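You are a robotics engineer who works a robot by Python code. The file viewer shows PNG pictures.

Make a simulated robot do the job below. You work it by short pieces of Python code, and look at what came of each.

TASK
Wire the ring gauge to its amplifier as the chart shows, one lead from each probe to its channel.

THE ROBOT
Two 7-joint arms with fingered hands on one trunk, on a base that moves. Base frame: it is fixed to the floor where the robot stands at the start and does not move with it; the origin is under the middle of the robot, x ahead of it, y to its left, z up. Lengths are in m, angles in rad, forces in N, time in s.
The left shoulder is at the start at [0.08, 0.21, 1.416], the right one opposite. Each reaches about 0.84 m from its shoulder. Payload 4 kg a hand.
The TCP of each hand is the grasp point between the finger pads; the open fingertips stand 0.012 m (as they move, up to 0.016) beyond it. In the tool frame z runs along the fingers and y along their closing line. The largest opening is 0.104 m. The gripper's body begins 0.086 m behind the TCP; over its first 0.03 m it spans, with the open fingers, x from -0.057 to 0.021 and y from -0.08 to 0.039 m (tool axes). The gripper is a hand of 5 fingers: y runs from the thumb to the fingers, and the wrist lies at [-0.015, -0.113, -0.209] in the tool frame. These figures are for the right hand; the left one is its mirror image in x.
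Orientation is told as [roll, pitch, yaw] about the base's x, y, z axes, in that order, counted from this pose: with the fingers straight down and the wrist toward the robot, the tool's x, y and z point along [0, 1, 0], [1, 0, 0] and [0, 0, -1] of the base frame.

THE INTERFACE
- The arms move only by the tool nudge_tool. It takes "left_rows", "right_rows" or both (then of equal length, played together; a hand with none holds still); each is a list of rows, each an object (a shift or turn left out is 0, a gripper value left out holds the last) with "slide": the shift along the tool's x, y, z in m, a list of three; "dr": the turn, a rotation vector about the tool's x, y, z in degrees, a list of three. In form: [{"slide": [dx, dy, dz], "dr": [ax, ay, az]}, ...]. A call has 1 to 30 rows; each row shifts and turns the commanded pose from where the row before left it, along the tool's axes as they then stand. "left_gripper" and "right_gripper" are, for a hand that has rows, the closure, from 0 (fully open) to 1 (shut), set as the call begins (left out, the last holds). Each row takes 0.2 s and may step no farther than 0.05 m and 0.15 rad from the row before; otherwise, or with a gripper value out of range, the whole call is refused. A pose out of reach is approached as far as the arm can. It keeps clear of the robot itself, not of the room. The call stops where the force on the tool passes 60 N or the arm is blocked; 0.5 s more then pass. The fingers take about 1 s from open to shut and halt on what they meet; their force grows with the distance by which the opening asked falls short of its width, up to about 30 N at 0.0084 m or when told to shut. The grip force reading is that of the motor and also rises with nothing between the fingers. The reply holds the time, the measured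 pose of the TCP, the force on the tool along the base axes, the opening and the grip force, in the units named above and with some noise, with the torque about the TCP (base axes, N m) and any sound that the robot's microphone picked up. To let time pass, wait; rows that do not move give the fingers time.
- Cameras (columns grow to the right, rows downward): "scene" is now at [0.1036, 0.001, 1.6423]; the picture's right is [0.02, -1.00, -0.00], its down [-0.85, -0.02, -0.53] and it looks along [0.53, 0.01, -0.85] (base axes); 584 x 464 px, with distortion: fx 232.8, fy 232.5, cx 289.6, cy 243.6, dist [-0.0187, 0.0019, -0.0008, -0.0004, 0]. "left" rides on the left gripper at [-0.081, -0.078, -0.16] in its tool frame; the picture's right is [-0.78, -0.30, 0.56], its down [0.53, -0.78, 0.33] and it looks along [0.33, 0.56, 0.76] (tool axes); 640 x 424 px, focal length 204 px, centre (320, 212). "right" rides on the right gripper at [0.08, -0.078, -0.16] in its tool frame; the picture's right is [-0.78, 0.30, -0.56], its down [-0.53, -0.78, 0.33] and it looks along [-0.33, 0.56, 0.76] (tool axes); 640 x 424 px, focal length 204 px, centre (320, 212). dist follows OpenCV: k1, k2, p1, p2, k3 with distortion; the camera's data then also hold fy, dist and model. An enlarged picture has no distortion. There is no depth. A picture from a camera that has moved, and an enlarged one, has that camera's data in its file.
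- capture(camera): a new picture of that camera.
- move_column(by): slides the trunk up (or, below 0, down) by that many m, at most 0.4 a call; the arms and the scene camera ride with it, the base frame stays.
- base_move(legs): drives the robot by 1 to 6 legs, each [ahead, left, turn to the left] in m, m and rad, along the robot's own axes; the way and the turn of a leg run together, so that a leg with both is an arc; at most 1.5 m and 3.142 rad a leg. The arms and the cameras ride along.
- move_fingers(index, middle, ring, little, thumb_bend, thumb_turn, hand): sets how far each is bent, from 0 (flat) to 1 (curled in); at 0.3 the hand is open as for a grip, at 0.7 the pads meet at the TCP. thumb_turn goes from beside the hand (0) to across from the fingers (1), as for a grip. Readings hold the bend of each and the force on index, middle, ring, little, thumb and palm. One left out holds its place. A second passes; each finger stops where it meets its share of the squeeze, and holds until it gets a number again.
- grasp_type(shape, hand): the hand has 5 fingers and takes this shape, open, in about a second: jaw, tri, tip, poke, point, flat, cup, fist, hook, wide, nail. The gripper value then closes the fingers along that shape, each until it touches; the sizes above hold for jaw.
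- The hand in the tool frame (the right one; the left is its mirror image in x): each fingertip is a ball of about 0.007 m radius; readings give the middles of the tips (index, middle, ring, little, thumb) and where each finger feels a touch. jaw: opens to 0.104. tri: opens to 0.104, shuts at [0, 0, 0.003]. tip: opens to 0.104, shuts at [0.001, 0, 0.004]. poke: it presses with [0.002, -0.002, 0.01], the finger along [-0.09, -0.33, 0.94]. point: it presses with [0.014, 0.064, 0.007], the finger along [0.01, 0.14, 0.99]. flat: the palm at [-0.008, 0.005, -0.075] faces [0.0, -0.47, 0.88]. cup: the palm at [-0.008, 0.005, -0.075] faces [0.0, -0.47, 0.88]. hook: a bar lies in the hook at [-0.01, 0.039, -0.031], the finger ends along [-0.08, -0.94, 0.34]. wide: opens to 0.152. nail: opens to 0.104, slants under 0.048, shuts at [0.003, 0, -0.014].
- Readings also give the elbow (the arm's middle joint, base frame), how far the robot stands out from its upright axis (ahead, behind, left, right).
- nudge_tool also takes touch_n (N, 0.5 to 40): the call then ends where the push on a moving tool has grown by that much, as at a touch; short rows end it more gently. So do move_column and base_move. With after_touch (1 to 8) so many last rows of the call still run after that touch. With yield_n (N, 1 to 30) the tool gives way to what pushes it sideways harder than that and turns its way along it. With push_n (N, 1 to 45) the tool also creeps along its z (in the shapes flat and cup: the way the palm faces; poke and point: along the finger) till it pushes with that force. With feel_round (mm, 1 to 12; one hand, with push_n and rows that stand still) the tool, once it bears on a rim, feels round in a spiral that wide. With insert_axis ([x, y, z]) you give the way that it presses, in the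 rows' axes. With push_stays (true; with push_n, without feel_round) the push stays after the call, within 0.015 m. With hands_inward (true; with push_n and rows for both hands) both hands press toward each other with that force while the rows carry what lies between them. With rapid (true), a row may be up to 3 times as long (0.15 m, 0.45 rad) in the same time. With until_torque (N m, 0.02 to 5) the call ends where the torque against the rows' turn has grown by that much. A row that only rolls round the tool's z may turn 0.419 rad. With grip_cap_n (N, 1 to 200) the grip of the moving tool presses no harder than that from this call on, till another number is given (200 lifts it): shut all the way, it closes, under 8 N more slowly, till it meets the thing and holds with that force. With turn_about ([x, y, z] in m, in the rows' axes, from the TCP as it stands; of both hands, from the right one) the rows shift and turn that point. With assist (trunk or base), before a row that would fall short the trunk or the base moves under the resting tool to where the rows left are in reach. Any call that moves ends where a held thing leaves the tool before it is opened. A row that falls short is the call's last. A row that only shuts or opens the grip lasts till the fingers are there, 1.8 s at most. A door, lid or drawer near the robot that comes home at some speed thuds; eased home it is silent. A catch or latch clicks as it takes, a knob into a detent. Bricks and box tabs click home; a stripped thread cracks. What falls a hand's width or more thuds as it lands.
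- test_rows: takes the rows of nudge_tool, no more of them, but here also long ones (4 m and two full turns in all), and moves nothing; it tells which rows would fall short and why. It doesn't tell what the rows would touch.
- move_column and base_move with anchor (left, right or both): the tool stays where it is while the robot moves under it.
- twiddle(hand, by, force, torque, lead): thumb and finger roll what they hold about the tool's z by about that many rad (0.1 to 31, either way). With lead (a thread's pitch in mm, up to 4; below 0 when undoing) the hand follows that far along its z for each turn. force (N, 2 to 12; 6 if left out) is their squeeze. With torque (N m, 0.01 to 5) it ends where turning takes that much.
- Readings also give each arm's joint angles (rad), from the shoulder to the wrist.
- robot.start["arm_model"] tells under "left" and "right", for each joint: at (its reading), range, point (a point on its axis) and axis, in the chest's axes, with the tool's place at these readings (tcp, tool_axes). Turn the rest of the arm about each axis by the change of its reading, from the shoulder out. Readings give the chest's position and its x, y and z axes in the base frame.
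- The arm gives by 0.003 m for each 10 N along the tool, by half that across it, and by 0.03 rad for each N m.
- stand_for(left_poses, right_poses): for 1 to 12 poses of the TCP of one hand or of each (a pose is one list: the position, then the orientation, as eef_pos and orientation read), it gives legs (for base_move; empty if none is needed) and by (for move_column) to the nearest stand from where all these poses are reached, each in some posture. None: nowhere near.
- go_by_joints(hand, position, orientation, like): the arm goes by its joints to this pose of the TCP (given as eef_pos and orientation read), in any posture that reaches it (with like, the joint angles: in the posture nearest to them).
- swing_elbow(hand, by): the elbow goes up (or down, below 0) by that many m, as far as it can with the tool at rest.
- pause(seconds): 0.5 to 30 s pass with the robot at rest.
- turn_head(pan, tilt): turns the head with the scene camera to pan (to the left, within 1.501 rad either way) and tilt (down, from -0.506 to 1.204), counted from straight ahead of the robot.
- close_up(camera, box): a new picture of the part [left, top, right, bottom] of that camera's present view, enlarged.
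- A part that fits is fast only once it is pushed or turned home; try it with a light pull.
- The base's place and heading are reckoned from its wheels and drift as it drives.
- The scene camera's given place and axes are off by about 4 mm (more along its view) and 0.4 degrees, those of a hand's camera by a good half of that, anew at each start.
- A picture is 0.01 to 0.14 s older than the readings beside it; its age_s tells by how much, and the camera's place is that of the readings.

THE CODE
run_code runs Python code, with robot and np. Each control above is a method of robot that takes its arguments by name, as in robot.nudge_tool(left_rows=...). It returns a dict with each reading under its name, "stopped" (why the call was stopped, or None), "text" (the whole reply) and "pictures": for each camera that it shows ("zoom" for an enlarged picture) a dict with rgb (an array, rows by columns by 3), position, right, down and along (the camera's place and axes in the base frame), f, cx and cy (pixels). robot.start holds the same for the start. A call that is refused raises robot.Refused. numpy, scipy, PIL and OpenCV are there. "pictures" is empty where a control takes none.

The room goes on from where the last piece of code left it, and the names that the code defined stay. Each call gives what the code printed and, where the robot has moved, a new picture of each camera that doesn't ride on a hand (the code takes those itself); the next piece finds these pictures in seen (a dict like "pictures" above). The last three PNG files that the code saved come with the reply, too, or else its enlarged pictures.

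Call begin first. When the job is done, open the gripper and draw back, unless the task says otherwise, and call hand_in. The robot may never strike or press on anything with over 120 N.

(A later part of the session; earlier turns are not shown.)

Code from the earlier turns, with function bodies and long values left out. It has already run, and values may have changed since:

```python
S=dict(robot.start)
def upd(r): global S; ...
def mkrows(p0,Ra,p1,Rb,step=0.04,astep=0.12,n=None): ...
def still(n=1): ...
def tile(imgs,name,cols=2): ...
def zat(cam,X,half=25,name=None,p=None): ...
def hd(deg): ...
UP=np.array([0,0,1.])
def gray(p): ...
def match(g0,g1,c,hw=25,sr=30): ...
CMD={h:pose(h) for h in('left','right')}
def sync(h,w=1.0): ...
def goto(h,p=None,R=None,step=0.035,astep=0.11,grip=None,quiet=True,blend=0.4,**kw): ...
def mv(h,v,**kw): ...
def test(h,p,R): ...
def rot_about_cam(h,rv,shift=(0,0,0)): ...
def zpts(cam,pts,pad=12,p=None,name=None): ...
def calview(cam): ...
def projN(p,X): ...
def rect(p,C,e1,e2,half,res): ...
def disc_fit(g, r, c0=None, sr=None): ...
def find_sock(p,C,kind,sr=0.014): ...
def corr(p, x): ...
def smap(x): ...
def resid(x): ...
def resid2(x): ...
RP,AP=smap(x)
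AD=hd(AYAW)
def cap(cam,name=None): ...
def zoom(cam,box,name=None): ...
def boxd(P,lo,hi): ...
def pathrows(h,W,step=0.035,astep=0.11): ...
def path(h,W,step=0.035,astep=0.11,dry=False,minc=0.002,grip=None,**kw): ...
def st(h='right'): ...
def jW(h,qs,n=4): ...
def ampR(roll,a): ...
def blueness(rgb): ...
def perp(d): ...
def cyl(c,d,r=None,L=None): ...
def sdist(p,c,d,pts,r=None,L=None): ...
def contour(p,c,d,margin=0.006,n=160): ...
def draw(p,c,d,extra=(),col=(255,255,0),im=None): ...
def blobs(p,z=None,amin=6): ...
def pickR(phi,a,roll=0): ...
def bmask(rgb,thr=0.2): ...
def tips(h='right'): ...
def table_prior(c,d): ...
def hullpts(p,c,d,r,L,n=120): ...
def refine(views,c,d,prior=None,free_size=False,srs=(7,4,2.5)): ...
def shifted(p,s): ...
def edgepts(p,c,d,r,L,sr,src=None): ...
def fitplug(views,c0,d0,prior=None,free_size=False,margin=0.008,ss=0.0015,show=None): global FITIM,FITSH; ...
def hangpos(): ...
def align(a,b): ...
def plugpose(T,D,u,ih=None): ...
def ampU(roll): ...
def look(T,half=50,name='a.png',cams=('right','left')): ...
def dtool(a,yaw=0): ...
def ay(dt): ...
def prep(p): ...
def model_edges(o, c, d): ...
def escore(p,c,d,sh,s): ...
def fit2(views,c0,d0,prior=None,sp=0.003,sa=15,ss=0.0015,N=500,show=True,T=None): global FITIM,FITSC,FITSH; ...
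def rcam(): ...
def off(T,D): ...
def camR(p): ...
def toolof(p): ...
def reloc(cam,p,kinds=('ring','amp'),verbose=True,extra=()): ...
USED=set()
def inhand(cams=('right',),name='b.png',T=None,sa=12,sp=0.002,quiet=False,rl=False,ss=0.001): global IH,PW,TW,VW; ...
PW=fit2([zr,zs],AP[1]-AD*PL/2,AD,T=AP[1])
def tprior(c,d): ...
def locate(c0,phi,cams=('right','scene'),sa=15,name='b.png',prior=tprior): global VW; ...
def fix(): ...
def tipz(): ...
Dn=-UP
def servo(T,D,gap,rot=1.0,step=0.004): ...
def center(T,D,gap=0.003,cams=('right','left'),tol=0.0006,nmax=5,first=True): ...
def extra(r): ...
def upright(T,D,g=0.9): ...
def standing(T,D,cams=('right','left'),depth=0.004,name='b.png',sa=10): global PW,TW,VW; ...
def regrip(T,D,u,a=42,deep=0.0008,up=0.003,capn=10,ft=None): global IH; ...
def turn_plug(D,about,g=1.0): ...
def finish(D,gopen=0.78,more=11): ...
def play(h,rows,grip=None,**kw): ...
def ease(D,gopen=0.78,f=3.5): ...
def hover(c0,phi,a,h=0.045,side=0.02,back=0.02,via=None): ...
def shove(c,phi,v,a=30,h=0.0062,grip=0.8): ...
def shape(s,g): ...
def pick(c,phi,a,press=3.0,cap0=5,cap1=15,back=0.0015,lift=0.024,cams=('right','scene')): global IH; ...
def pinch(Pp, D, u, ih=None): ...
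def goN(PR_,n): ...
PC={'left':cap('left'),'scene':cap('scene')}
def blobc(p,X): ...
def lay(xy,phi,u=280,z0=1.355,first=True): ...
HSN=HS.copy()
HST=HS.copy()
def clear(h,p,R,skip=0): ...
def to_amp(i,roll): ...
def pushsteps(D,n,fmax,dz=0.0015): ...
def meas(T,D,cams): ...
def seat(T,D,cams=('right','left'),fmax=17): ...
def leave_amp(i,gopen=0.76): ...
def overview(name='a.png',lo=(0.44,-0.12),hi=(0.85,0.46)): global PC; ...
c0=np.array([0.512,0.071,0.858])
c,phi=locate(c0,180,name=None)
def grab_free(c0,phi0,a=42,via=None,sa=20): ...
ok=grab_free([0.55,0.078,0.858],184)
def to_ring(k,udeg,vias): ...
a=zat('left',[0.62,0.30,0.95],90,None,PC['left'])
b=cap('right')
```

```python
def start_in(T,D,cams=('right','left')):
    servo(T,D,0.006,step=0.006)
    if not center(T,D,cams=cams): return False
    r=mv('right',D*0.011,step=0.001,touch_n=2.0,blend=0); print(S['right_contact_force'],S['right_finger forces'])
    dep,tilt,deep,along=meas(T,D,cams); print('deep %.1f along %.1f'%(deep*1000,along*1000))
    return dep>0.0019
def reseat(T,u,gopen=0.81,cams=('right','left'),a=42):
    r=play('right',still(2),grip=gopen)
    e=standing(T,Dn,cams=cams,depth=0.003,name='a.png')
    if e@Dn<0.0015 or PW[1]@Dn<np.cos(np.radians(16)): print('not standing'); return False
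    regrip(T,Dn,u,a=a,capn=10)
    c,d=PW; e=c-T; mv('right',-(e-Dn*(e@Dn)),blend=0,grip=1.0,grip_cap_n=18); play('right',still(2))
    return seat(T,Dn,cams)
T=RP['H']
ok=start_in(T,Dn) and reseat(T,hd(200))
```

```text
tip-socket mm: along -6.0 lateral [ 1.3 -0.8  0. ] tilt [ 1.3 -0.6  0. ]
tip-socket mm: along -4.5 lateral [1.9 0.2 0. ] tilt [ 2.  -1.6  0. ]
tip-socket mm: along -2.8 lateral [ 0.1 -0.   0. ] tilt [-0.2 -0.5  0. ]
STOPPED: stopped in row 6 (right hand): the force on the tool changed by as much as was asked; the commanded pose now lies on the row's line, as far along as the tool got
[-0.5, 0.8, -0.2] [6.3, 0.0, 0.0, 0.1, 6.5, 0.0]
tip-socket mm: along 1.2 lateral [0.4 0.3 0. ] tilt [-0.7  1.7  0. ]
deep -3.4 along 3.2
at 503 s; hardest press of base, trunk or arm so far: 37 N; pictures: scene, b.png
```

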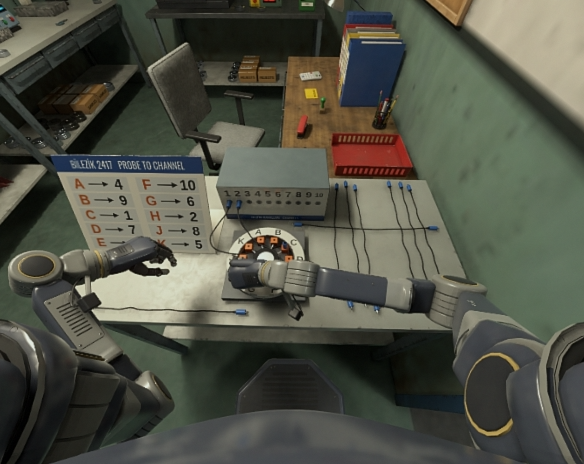

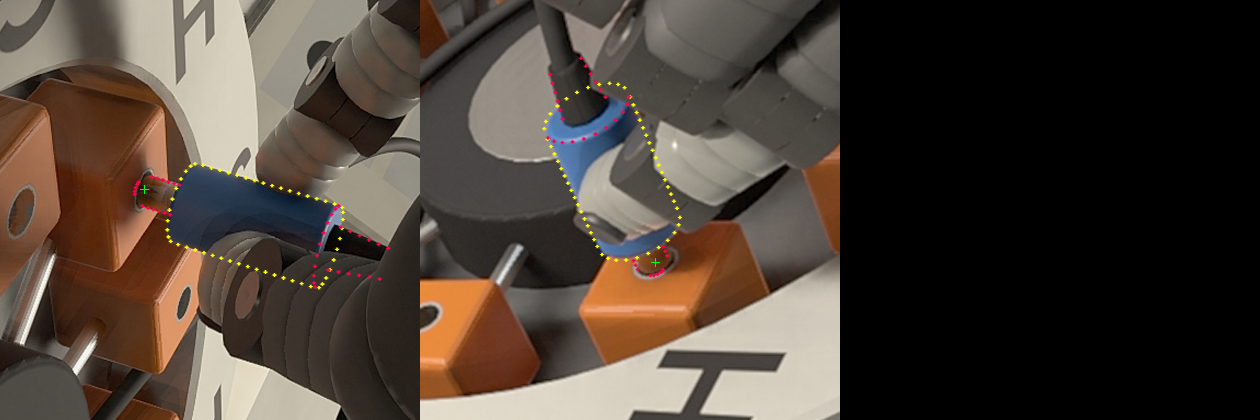

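```python
def nose_in(T,D,cams=('right','left')):
    play('right',still(1),grip=1.0,grip_cap_n=8)
    for k in range(3):
        pushsteps(D,3,2.6,0.001)
        dep,tilt,deep,along=meas(T,D,cams); print('deep %.1f along %.1f'%(deep*1000,along*1000))
        if dep>0.0026: return True
        if -np.array(S['right_contact_force'])@D>3.5: break
    return dep>0.0021
def start_in(T,D,cams=('right','left')):
    servo(T,D,0.006,step=0.006)
    if not center(T,D,cams=cams): return False
    e=off(T,D); mv('right',D*(0.001-e@D),step=0.001,blend=0,grip=1.0,grip_cap_n=8,touch_n=4)
    return nose_in(T,D,cams)
ok=nose_in(T,Dn) and reseat(T,hd(200))
```

```text
push [(1.6, 0.5, 4.8), (3.0, 0.7, 8.4)]
tip-socket mm: along 2.1 lateral [0.4 0.3 0. ] tilt [0.1 0.1 0. ]
deep -3.8 along 2.6
  push [(3.0, 0.6, 8.5)]
tip-socket mm: along 2.2 lateral [0.2 0.2 0. ] tilt [ 0.1 -0.3  0. ]
deep -3.7 along 2.6
  push [(4.1, 0.9, 8.1)]
tip-socket mm: along 2.1 lateral [-0.4 -0.3  0. ] tilt [-1.2 -2.6  0. ]
deep -3.2 along 2.0
at 506 s; hardest press of base, trunk or arm so far: 37 N; pictures: scene, b.png
```

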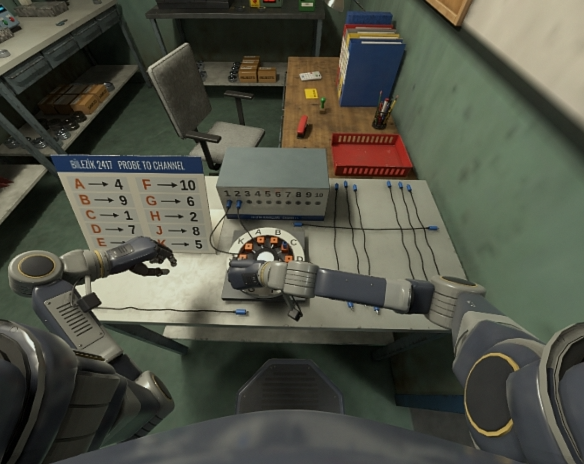

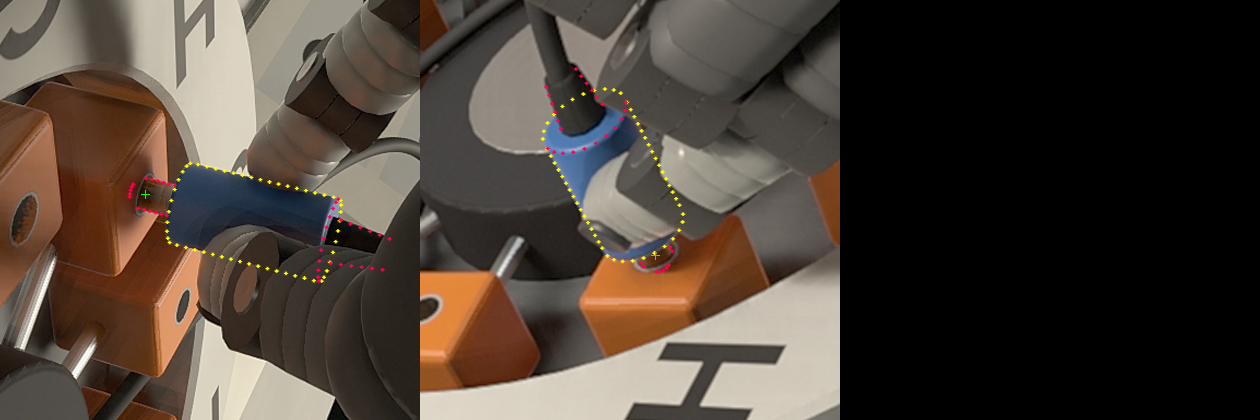

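```python
play('right',still(1),grip=1.0,grip_cap_n=11)
for k in range(3):
    pushsteps(Dn,2,6.0,0.001)
    dep,tilt,deep,along=meas(T,Dn,('right','left')); print('deep %.1f along %.1f'%(deep*1000,along*1000))
    if dep>0.0033 or deep<-0.005 or tilt>7 or S['right_contact_force'][2]>7: break
```

```text
push [(4.0, 0.9, 11.1), (4.9, 1.6, 11.3)]
tip-socket mm: along 3.4 lateral [0.2 0.1 0. ] tilt [ 1.6 -1.2  0. ]
deep -4.1 along 2.4
at 508 s; hardest press of base, trunk or arm so far: 37 N; pictures: scene, b.png
```

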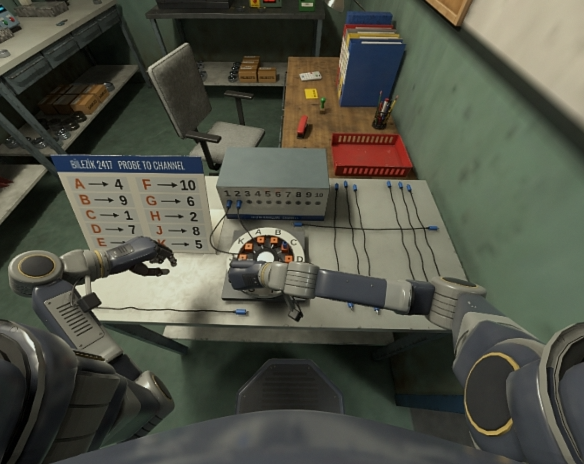

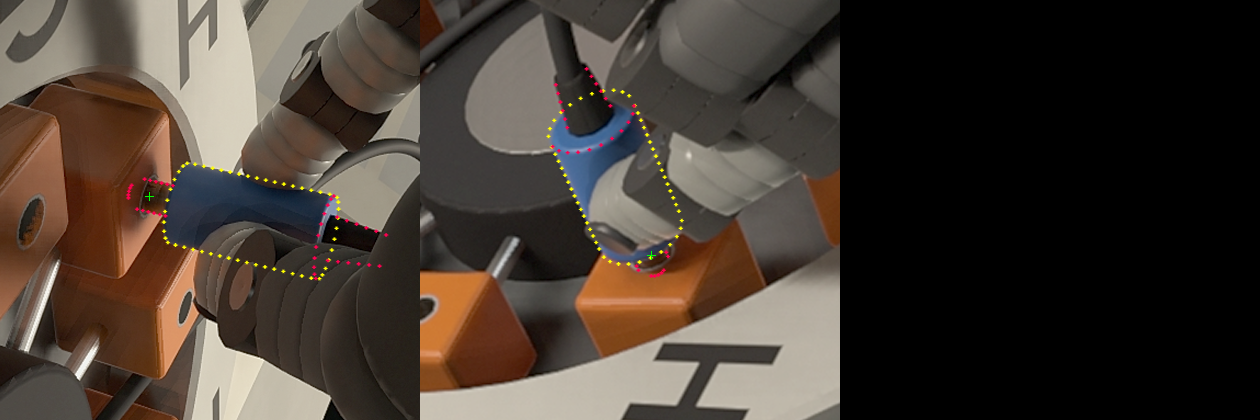

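```python
sn=False
for k in range(4):
    sn=pushsteps(Dn,2,10,0.001)
    dep,tilt,deep,along=meas(T,Dn,('right','left')); print('deep %.1f along %.1f'%(deep*1000,along*1000))
    if sn or deep<-0.0048 or tilt>5 or along<-0.001: break
```

```text
push [(6.5, 0.4, 11.8), (7.5, 0.9, 11.4)]
tip-socket mm: along 4.1 lateral [-0.   0.1  0. ] tilt [ 1.7 -0.9  0. ]
deep -3.9 along 2.3
  push [(8.3, 1.2, 11.1), (8.2, 0.9, 10.1)]
tip-socket mm: along 4.9 lateral [ 0.1 -0.   0. ] tilt [ 4.7 -1.2  0. ]
deep -4.3 along 1.9
  push [(1.7, 3.7, 7.5), (4.4, 4.9, 9.1)]
tip-socket mm: along 4.0 lateral [-1.1 -1.3  0. ] tilt [-6.9 -3.5  0. ]
deep -10.4 along -4.6
at 512 s; hardest press of base, trunk or arm so far: 37 N; pictures: scene, b.png
```

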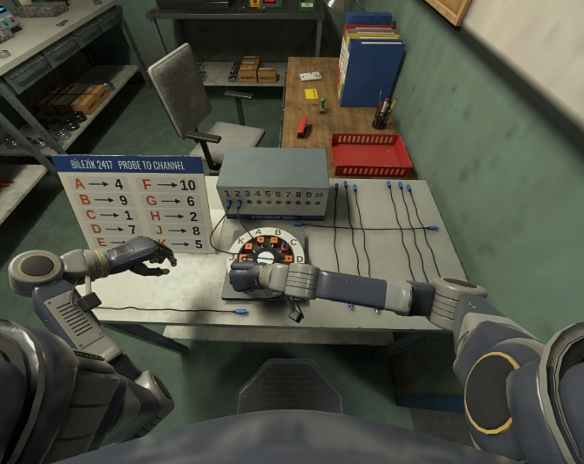

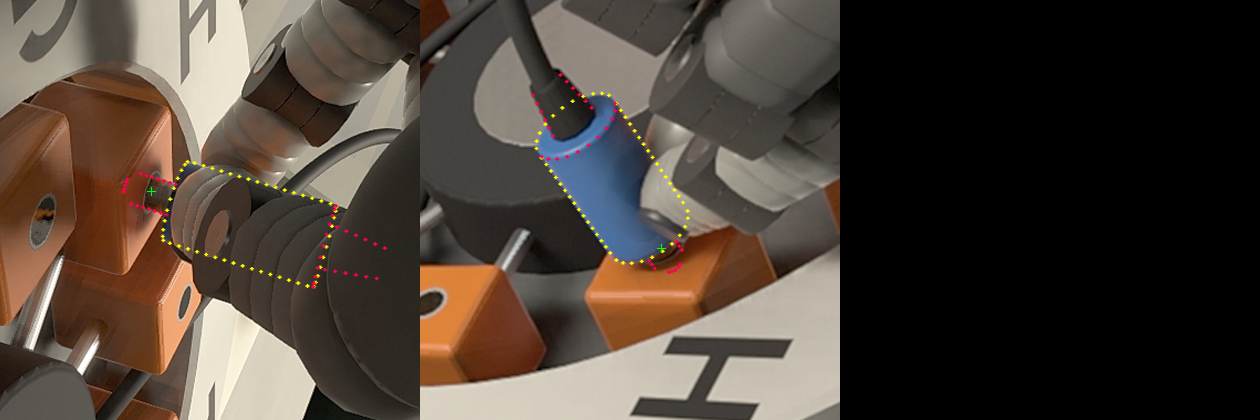

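```python
ok=reseat(T,hd(200),gopen=0.78)
```

```text
[(62.1, 0.0), (61.6, 0.7), (61.5, 0.7)]
tip-socket mm: along 4.5 lateral [0.5 0.3 0. ] tilt [-3.4 -1.4  0. ]
  err [-3.6  0.4  2.1]
  err [ 0.2  1.7 -0.2]
  err [ 0.  -1.8  0.5]
shut [0.1, 2.1, 2.0] [10.5, 0.1, 0.0, 0.0, 9.0, 0.1] [[1.6, 11.6, 4.5], [-0.2, -11.3, 2.9]] [[0.0029, 0.0064, 0.0044], None, None, None, [0.0012, -0.0063, 0.0008]]
tip-socket mm: along 4.5 lateral [0.3 0.2 0. ] tilt [1.6 1.8 0. ]
   deep 4.1 along 2.1
  push [(4.0, 1.4, 17.4), (7.1, 2.2, 17.9), (7.4, 1.8, 17.9)]
tip-socket mm: along 4.8 lateral [0.3 0.  0. ] tilt [ 3.1 -1.5  0. ]
   deep 4.0 along 1.7
  turn [0.5, 0.4, 6.3] {}
  push [(7.2, 1.9, 17.5), (8.8, 2.0, 17.9), (7.4, 2.1, 17.8)]
tip-socket mm: along 7.2 lateral [-0.1 -0.6  0. ] tilt [ 0.1 -4.6  0. ]
   deep 4.2 along 1.3
  turn [1.0, 0.6, 8.0] {'heard': 'snap'}
  push [(8.3, 1.0, 17.3), (8.5, 1.9, 17.5), (11.0, 0.4, 17.3)]
  push [(13.5, 2.8, 18.2)]
tip-socket mm: along 9.5 lateral [0.9 0.8 0. ] tilt [0.3 0.2 0. ]
   deep 3.3 along 0.9
home
at 530 s; hardest press of base, trunk or arm so far: 37 N; pictures: scene, a.png, b.png
```

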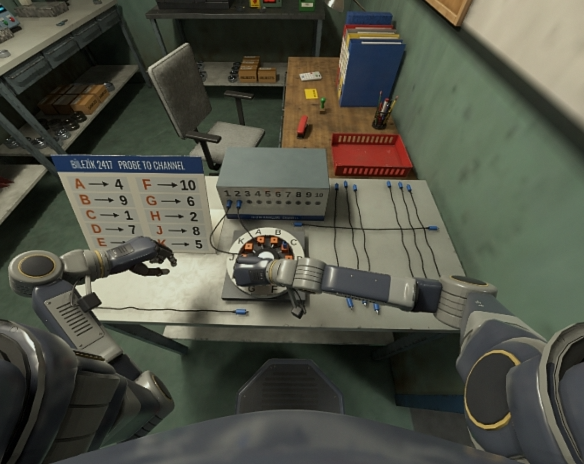

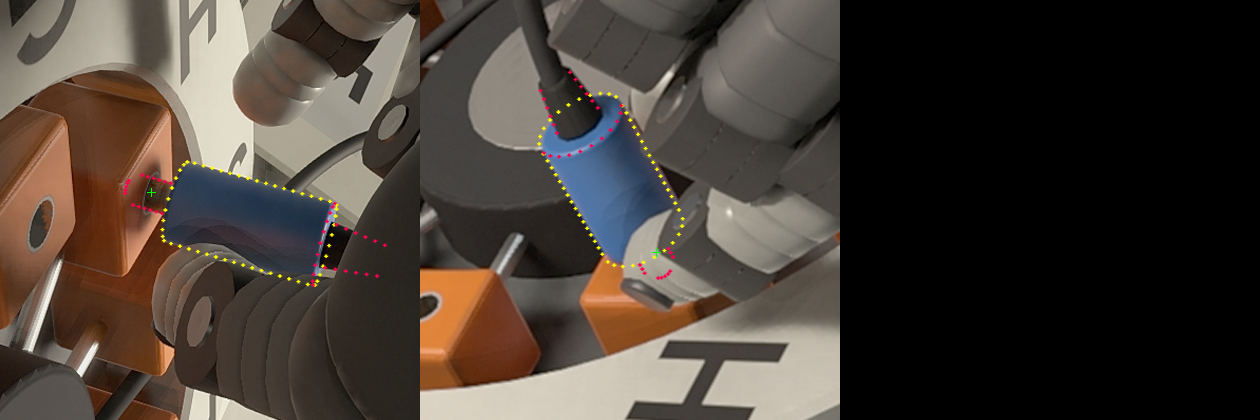

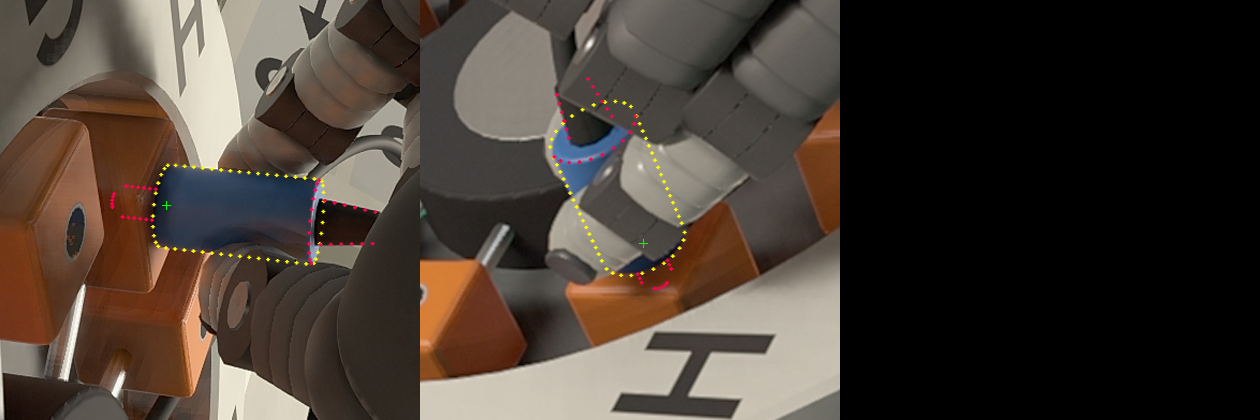

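```python
def leave_ring(k,udeg,gopen=0.79,cams=('right','left')):
    ease(Dn,gopen); P,R=CMD['right']; u=hd(udeg); USED.add(k)
    path('right',[(P+u*0.03+[0,0,0.012],R)],step=0.008,minc=-0.02)
    standing(RP[k],Dn,depth=0.009,name='c.png',cams=cams)
    path('right',[(P+u*0.075+[0,0,0.045],R)],step=0.012,minc=-0.02); print(S['right_contact_force'])
    a=zat('left',[0.62,0.28,0.95],90,None,PC['left']); b=cap('right'); tile([a['rgb'],b['rgb']],'a.png')
leave_ring('H',200)
```

```text
ease [13.5, 11.9, 9.5, 6.3, 3.9, 2.0] open F [0.2, 0.6, 0.0] {}
[(74.9, 0.0), (74.9, 0.0), (74.9, 0.0)]
tip-socket mm: along 9.2 lateral [ 0.1 -0.1  0. ] tilt [0.  0.2 0. ]
[-0.6, -0.7, 0.4]
at 537 s; hardest press of base, trunk or arm so far: 37 N; pictures: scene, c.png, a.png
```

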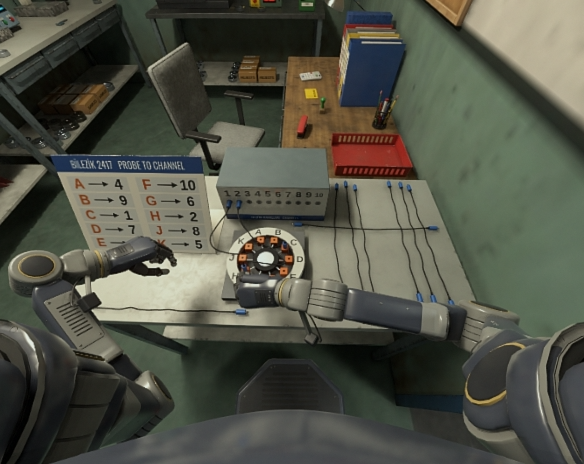

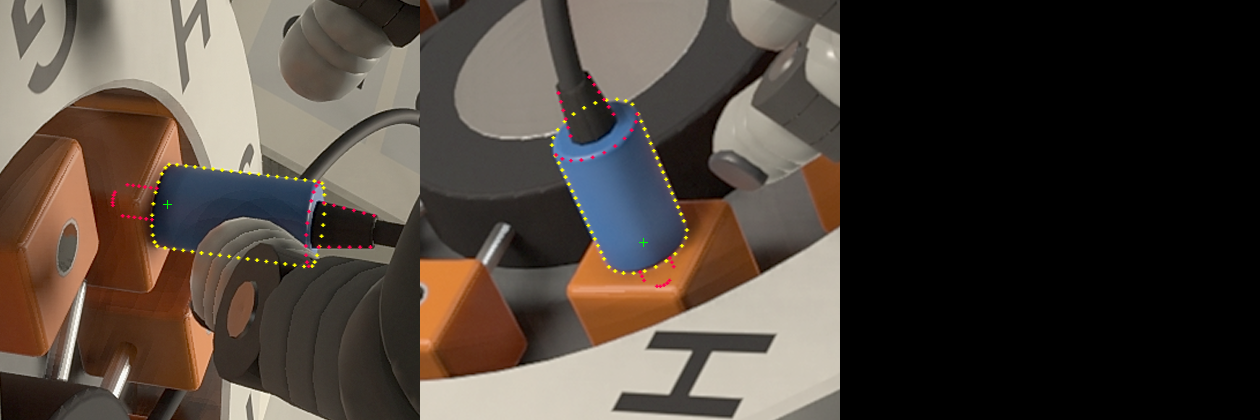

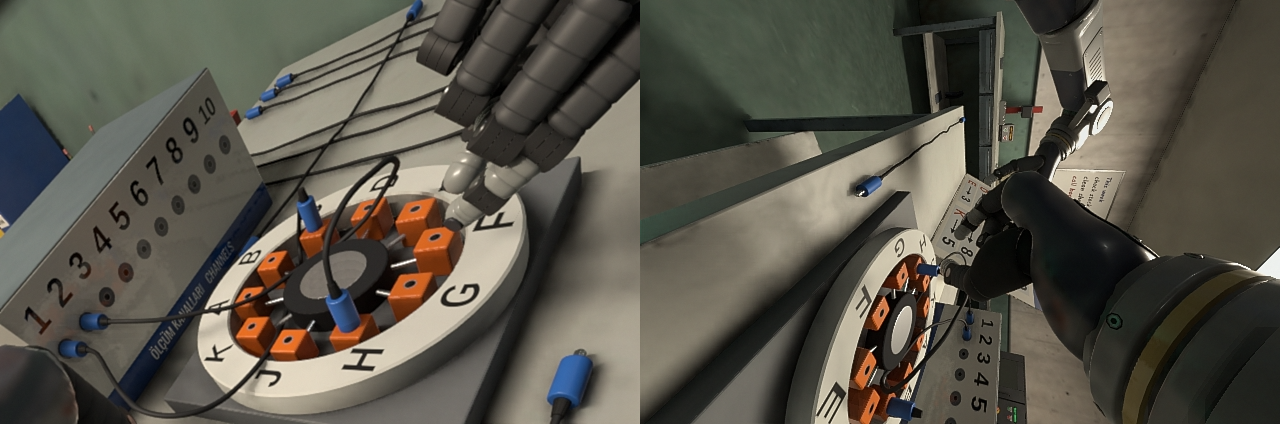

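```python
def away():
    P,R=CMD['right']
    path('right',[(P+[0,-0.02,0.08],R),([0.56,0.02,1.04],[0,0,1.1])],step=0.035)
away(); print(overview())
a=zoom('scene',[215,190,330,300],'b.png')
```

```text
[([0.712, 0.219, 0.858], 135), ([0.622, 0.342, 0.858], 145), ([0.523, -0.015, 0.858], 363), ([0.513, 0.029, 0.858], 363), ([0.503, -0.046, 0.858], 379), ([0.483, 0.34, 0.858], 346)]
at 541 s; hardest press of base, trunk or arm so far: 37 N; pictures: scene, a.png, b.png
```

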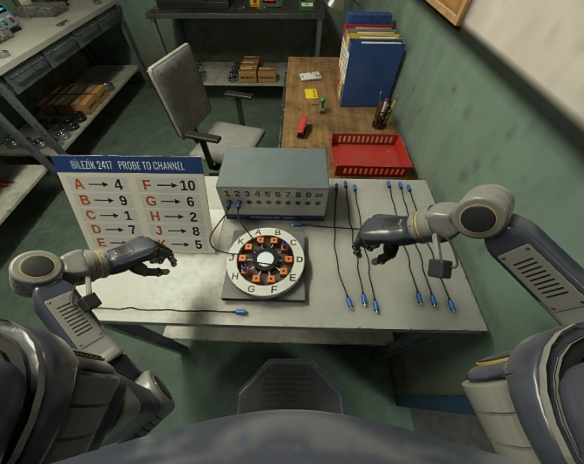

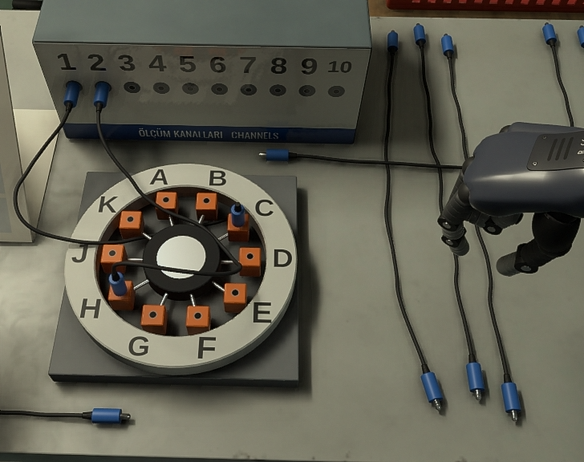

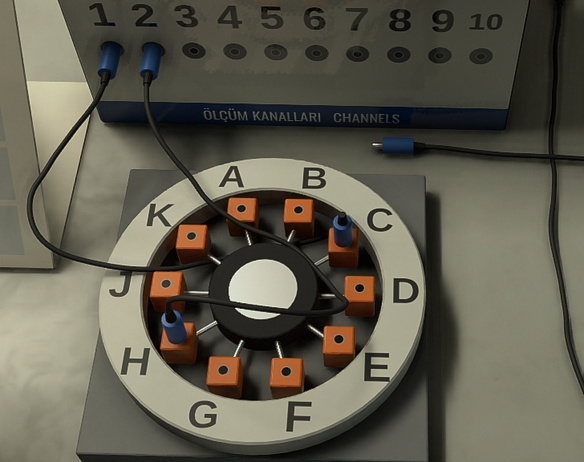

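```python
def take(c0,phi0,shv=None,via=None):
    c0=np.array(c0,float)
    if shv is not None:
        hover(c0,phi0,30,via=via); c,phi=locate(c0,phi0,name=None); shove(c,phi,shv)
        c0=c+np.array(shv); phi0=phi-np.sign(shv[1])*10; mv('right',[0.012,0.02,0.018]); shape('nail',0.76)
    else:
        shape('nail',0.76); hover(c0,phi0,26,via=via,side=0.025,back=0.015)
    c,phi=locate(c0,phi0,name='a.png',sa=18)
    return pick(c,phi,26)
def hang(yf,xf=0.76):
    P,R=CMD['right']; y=max(yf,-0.05)
    W=[(P+[0.01,0,0.07],R),pinch([0.60,max(y,-0.04),1.10],[-0.45,0.55,0.7],[0.15,-0.6,0.7]),pinch([xf-0.05,y,1.24],UP,hd(255)),pinch([xf,y,1.29],UP,hd(255)),pinch([xf,y+0.01,1.375],UP,hd(255))]
    path('right',W[:4],step=0.025,astep=0.09,minc=0.0); path('right',W[4:],step=0.012); fix()
ok=take([0.503,-0.046,0.858],180,[0,-0.04,0])
if ok:
    hang(-0.05); lay((0.56,0.112),180,first=False); zoom('scene',[230,175,440,330],'a.png')
```

```text
plug [ 0.5033 -0.0461  0.8574] phi 179.2 dz 0.006 [(95.4, 0.0), (95.4, 0.0), (95.3, 0.0)] [[0.0, -1.2]]
[0.8, -0.1, 0.1]
plug [ 0.505  -0.0857  0.8581] phi 193.1 dz 0.002 [(84.5, 0.0), (84.5, 0.1), (84.1, 1.5)] [[-0.9, -0.4]]
STOPPED: stopped in row 10 (right hand): the force on the tool changed by as much as was asked; the commanded pose now lies on the row's line, as far along as the tool got
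down [0.5, -0.7, 3.7] [0.6, 0.0, 0.1, 0.1, 3.9, 0.0] [5.7, 6.8]
shut [-0.6, -0.1, 2.7] [4.1, 0.0, 0.1, 0.1, 3.0, 0.0] 0.0111
held [6.5, 0.0, 0.1, 0.0, 6.4, 0.1] 0.0087
in tool [  2.8  -1.2 -13.4] a,yaw [24.8 -3.8] [(59.4, 0.0), (59.4, 0.0), (59.4, 0.0)] shift [[-1.0, -2.0]] mid [  2.7  -1.2 -14.2] tool-reading [-0.1 -0.7 -1.4]
at 593 s; hardest press of base, trunk or arm so far: 37 N; pictures: scene, b.png, a.png
```

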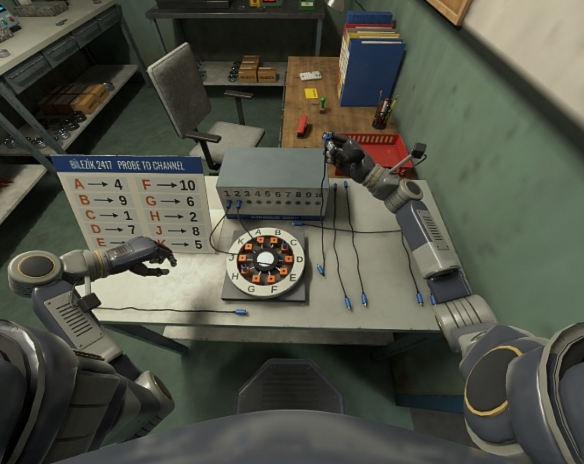

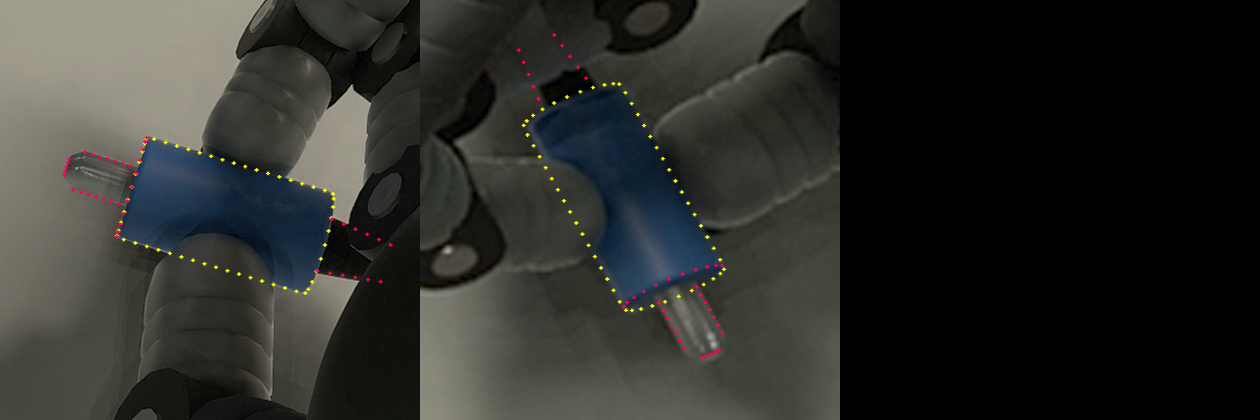

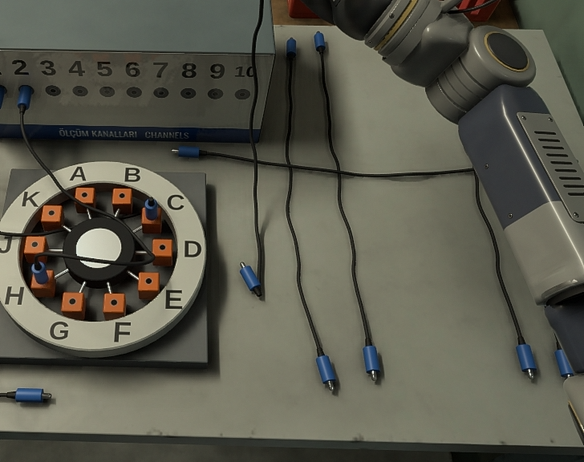

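```python
def lay(xy,phi,u=280,z0=1.356,first=True):
    d=hd(phi); s=np.array([xy[0],xy[1],0])
    if first: goN(pinch([xy[0]+0.04,xy[1],1.33],UP,hd(u)),14); fix(); goN(pinch(s+0.03*d+[0,0,z0+0.01],UP,hd(u)),14)
    else: goN(pinch(s+0.06*d+[0,0,z0+0.015],UP,hd(u)),21)
    fix(); goN(pinch(s+0.06*d+[0,0,1.336],UP,hd(u)),7); upd(robot.pause(seconds=2.5)); fix()
    goN(pinch(s+0.06*d+[0,0,z0],UP,hd(u)),7); fix()
    rows=[];P0,R0_=CMD['right']
    for k,z,n in[(0.035,1.345,7),(0.01,1.333,5),(-0.04,1.316,5),(-0.12,1.292,4),(-0.20,1.255,4),(-0.22,1.19,4)]:
        P1,R1=pinch(s+k*d+[0,0,z],UP,hd(u)); rows+=mkrows(P0,R0_,P1,R1,n=n); P0,R0_=P1,R1
    play('right',rows)
lay((0.56,0.11),180); zoom('scene',[230,175,440,330],'a.png');
```

```text
at 616 s; hardest press of base, trunk or arm so far: 37 N; pictures: scene, a.png
```

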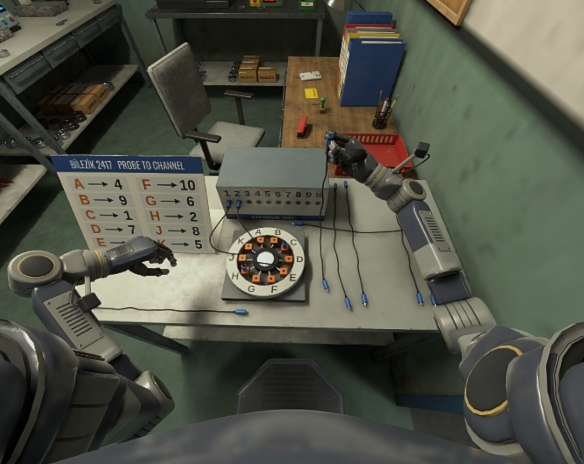

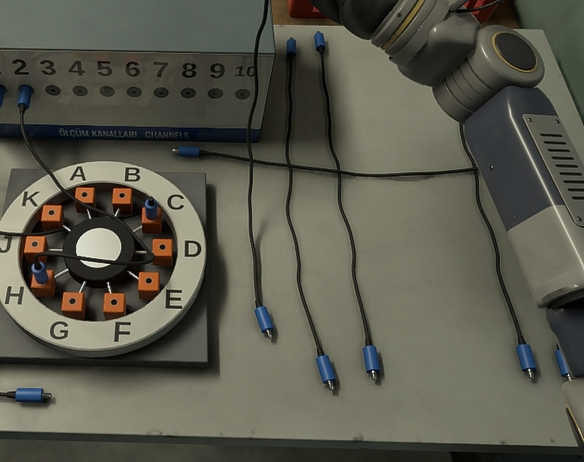

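```python
IGN=set()
_clear0=clear
def segd(P,a,b):
    t=np.clip((P-a)@(b-a)/((b-a)@(b-a)),0,1); return np.linalg.norm(P-(a+t[:,None]*(b-a)),axis=1)
def dense(H):
    L=[H]
    for i,j in[(0,2),(2,3),(1,4),(4,5),(3,11),(6,3),(7,9),(5,11)]:
        for t in(0.33,0.66): L.append(H[i:i+1]*(1-t)+H[j:j+1]*t)
    return np.vstack(L)
def clear(h,p,R,skip=0):
    out=_clear0(h,p,R,skip)
    if h=='right':
        H=dense(HSN if S[h+'_shape']=='nail' else HST); P=p+H[:,:3]@R.T; m=9
        for k in USED-IGN:
            T,D=(RP[k],Dn) if k in RP else (AP[k],AD)
            m=min(m,float((segd(P,T-D*0.005,T-D*0.021)-H[:,3]-0.007).min()),float((segd(P,T-D*0.026,T-D*0.036)-H[:,3]-0.003).min()))
        out['plugs']=m
    return out
def plug_amp(i,roll,cams=('right','left')):
    to_amp(i,roll); T=AP[i]
    print('clear at home',{k:round(v,3) for k,v in clear('right',*plugpose(T+0.009*AD,AD,ampU(roll))).items() if v<0.02})
    servo(T,AD,0.007,step=0.008)
    if not center(T,AD,cams=cams): return False
    r=mv('right',AD*0.010,step=0.001,touch_n=3.5,blend=0,grip=1.0,grip_cap_n=18); print(S['right_contact_force'])
    return seat(T,AD,cams)
ok=plug_amp(3,60)
if ok: leave_amp(3); print(overview())
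```

```text
right p=[0.7736 0.3457 0.9382] o=[ 0.307  1.045 -1.742] F=[-0.1, -0.4, -1.9] M=[-0.03, 0.02, -0.02] gap=0.0073 gf=6.7 ff=[5.8, 0.1, 0.0, 0.0, 5.4, 0.2] t=625.0 
   q [-0.625, 0.763, 0.117, 1.012, 0.04, -1.342, 2.496] elbow [0.4236, 0.1023, 1.0544]
right reloc ['B', 'D', 'E', 'F', 'G', 3, 4, 5, 6, 7] [ 0.1  0.6 -0.1 -1.8  0.2  0.3] maxres 0.3
left reloc ['A', 'E', 'F', 'G', 'J', 'K', 3, 5, 6, 10] [ 0.8  0.7  0.8 -1.4  0.1 -2.2] maxres 0.2
in tool [  2.4  -1.7 -12.3] a,yaw [24.4 -4.1] [(63.8, 0.0), (63.7, 0.1), (63.5, 0.2)] shift [[-0.0, 0.0]] mid [  2.8  -1.3 -13.7] tool-reading [-1.6 -0.2  0.1]
tip-socket mm: along -28.2 lateral [-0.  -0.1  0.7] tilt [-0.  -0.5  0.2]
clear at home {'amp': 0.003, 'plugs': 0.015}
tip-socket mm: along -8.3 lateral [ 0.   0.2 -0.4] tilt [0.  0.5 0.2]
tip-socket mm: along -3.1 lateral [-0.  -0.4  0.1] tilt [0.  0.5 0.2]
STOPPED: stopped in row 9 (right hand): the force on the tool changed by as much as was asked; the commanded pose now lies on the row's line, as far along as the tool got
[0.2, -0.7, 0.7]
tip-socket mm: along 2.2 lateral [ 0.   0.4 -0.6] tilt [-0.  -0.3 -0.9]
   deep -2.1 along -0.6
  push [(3.6, 0.5, 12.6), (1.3, 1.5, 15.7), (4.9, 0.8, 19.2)]
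tip-socket mm: along 3.3 lateral [ 0.   1.1 -0.7] tilt [-0.1 -2.7 -1.3]
   deep -3.3 along -1.3
  push [(6.9, 0.6, 19.5), (9.8, 0.1, 20.3), (11.4, 1.6, 20.1)]
tip-socket mm: along 4.8 lateral [0.  0.1 0.4] tilt [-0.1 -4.1  2.8]
   deep -2.0 along -1.2
  turn [-6.8, -0.3, 1.9] {}
  push [(7.8, 1.3, 20.2), (7.9, 0.3, 20.3), {'heard': 'snap'}]
  push [(10.2, 1.1, 20.4), (11.9, 1.4, 20.4)]
tip-socket mm: along 9.2 lateral [0.  0.1 0.8] tilt [-0.  -0.4  0.2]
   deep -1.9 along -1.4
home
ease [11.9, 10.7, 5.8, 5.2, 3.7, 2.1] open F [0.1, -0.5, 0.0] {}
[(77.8, 0.0), (77.8, 0.0), (77.8, 0.0)]
tip-socket mm: along 8.9 lateral [0.  0.3 0.4] tilt [-0.  -0.8 -0.5]
[([0.713, 0.219, 0.858], 113), ([0.623, 0.342, 0.858], 128), ([0.576, 0.05, 0.858], 367), ([0.523, -0.015, 0.858], 368), ([0.512, 0.034, 0.858], 362), ([0.483, 0.34, 0.858], 344)]
at 654 s; hardest press of base, trunk or arm so far: 37 N; pictures: scene, b.png, c.png, a.png
```

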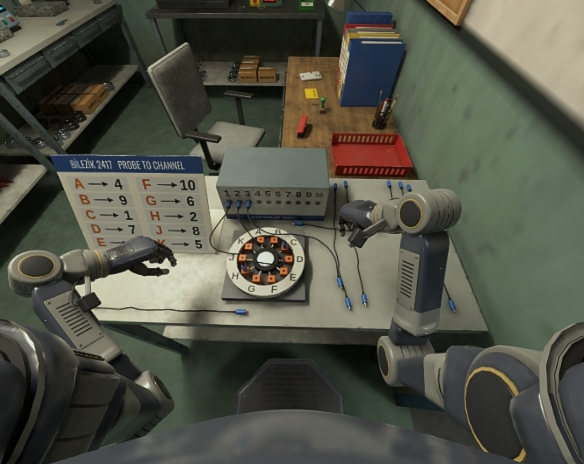

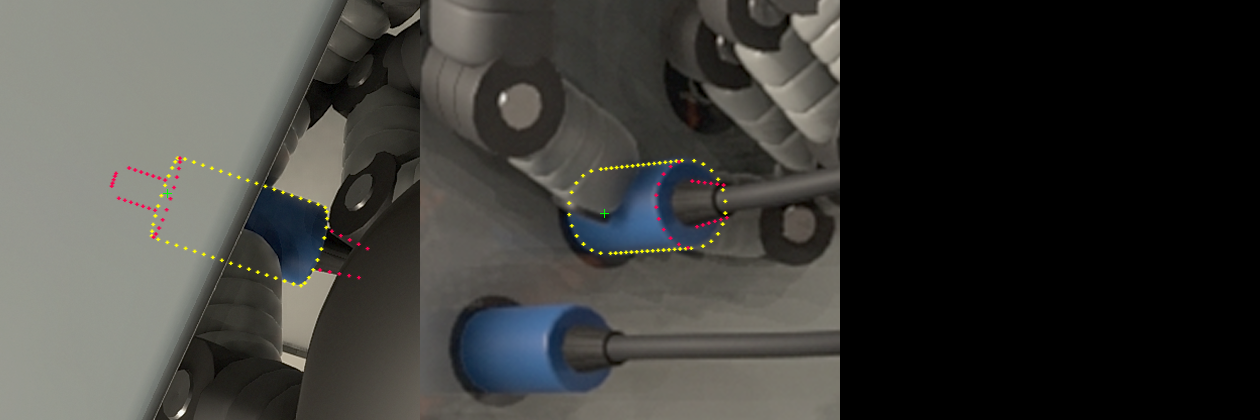

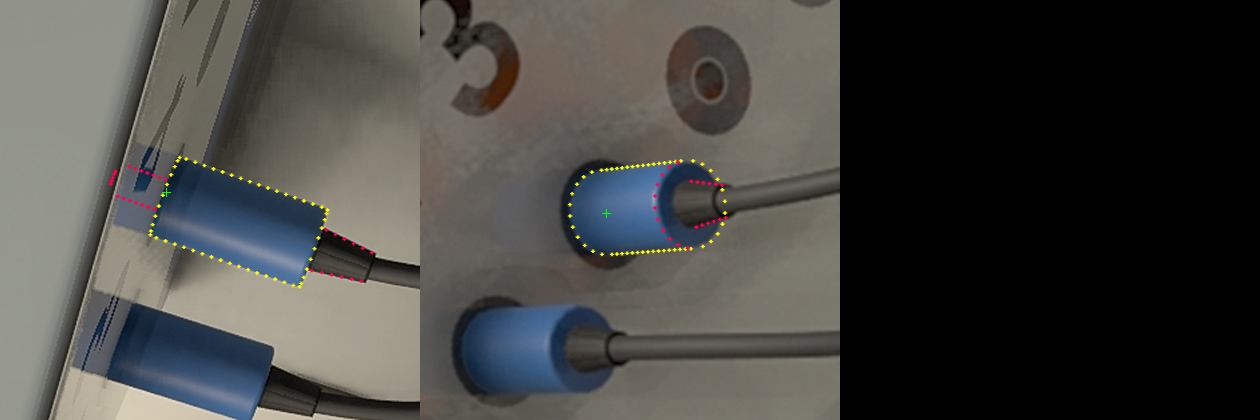

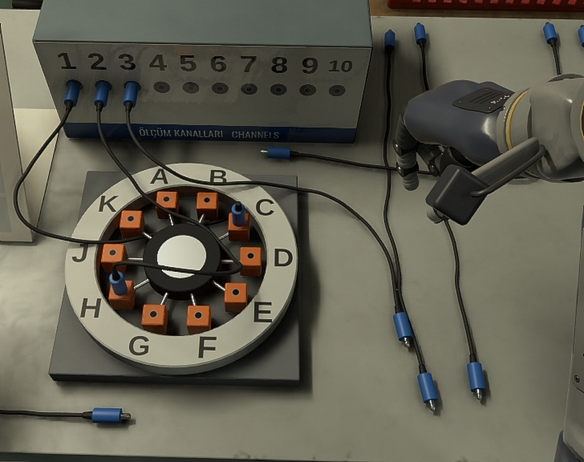

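```python
c0=np.array([0.576,0.05,0.858]); hover(c0,185,42,side=-0.03,h=0.05,via=[([0.59,0.05,0.98],[0,0,1.2])])
c,phi=locate(c0,185,name=None); im=[v['rgb'] for v in VW]
shove(c,phi,[0,0.028,0],a=42,grip=0.79); mv('right',[0.012,0.015,0.012])
c,phi=locate(c+[0,0.026,0],phi,name=None,sa=20); tile(im+[v['rgb'] for v in VW],'a.png')
```

```text
plug [0.5759 0.0523 0.8572] phi 187.9 dz 0.027 [(82.7, 0.0), (82.7, 0.1), (82.7, 0.1)] [[-2.2, -1.2]]
[0.0, 0.8, -0.4]
plug [0.5784 0.0808 0.8574] phi 165.3 dz 0.020 [(72.0, 0.0), (72.0, 0.1), (72.0, 0.0)] [[-0.8, -0.8]]
at 666 s; hardest press of base, trunk or arm so far: 37 N; pictures: scene, a.png
```

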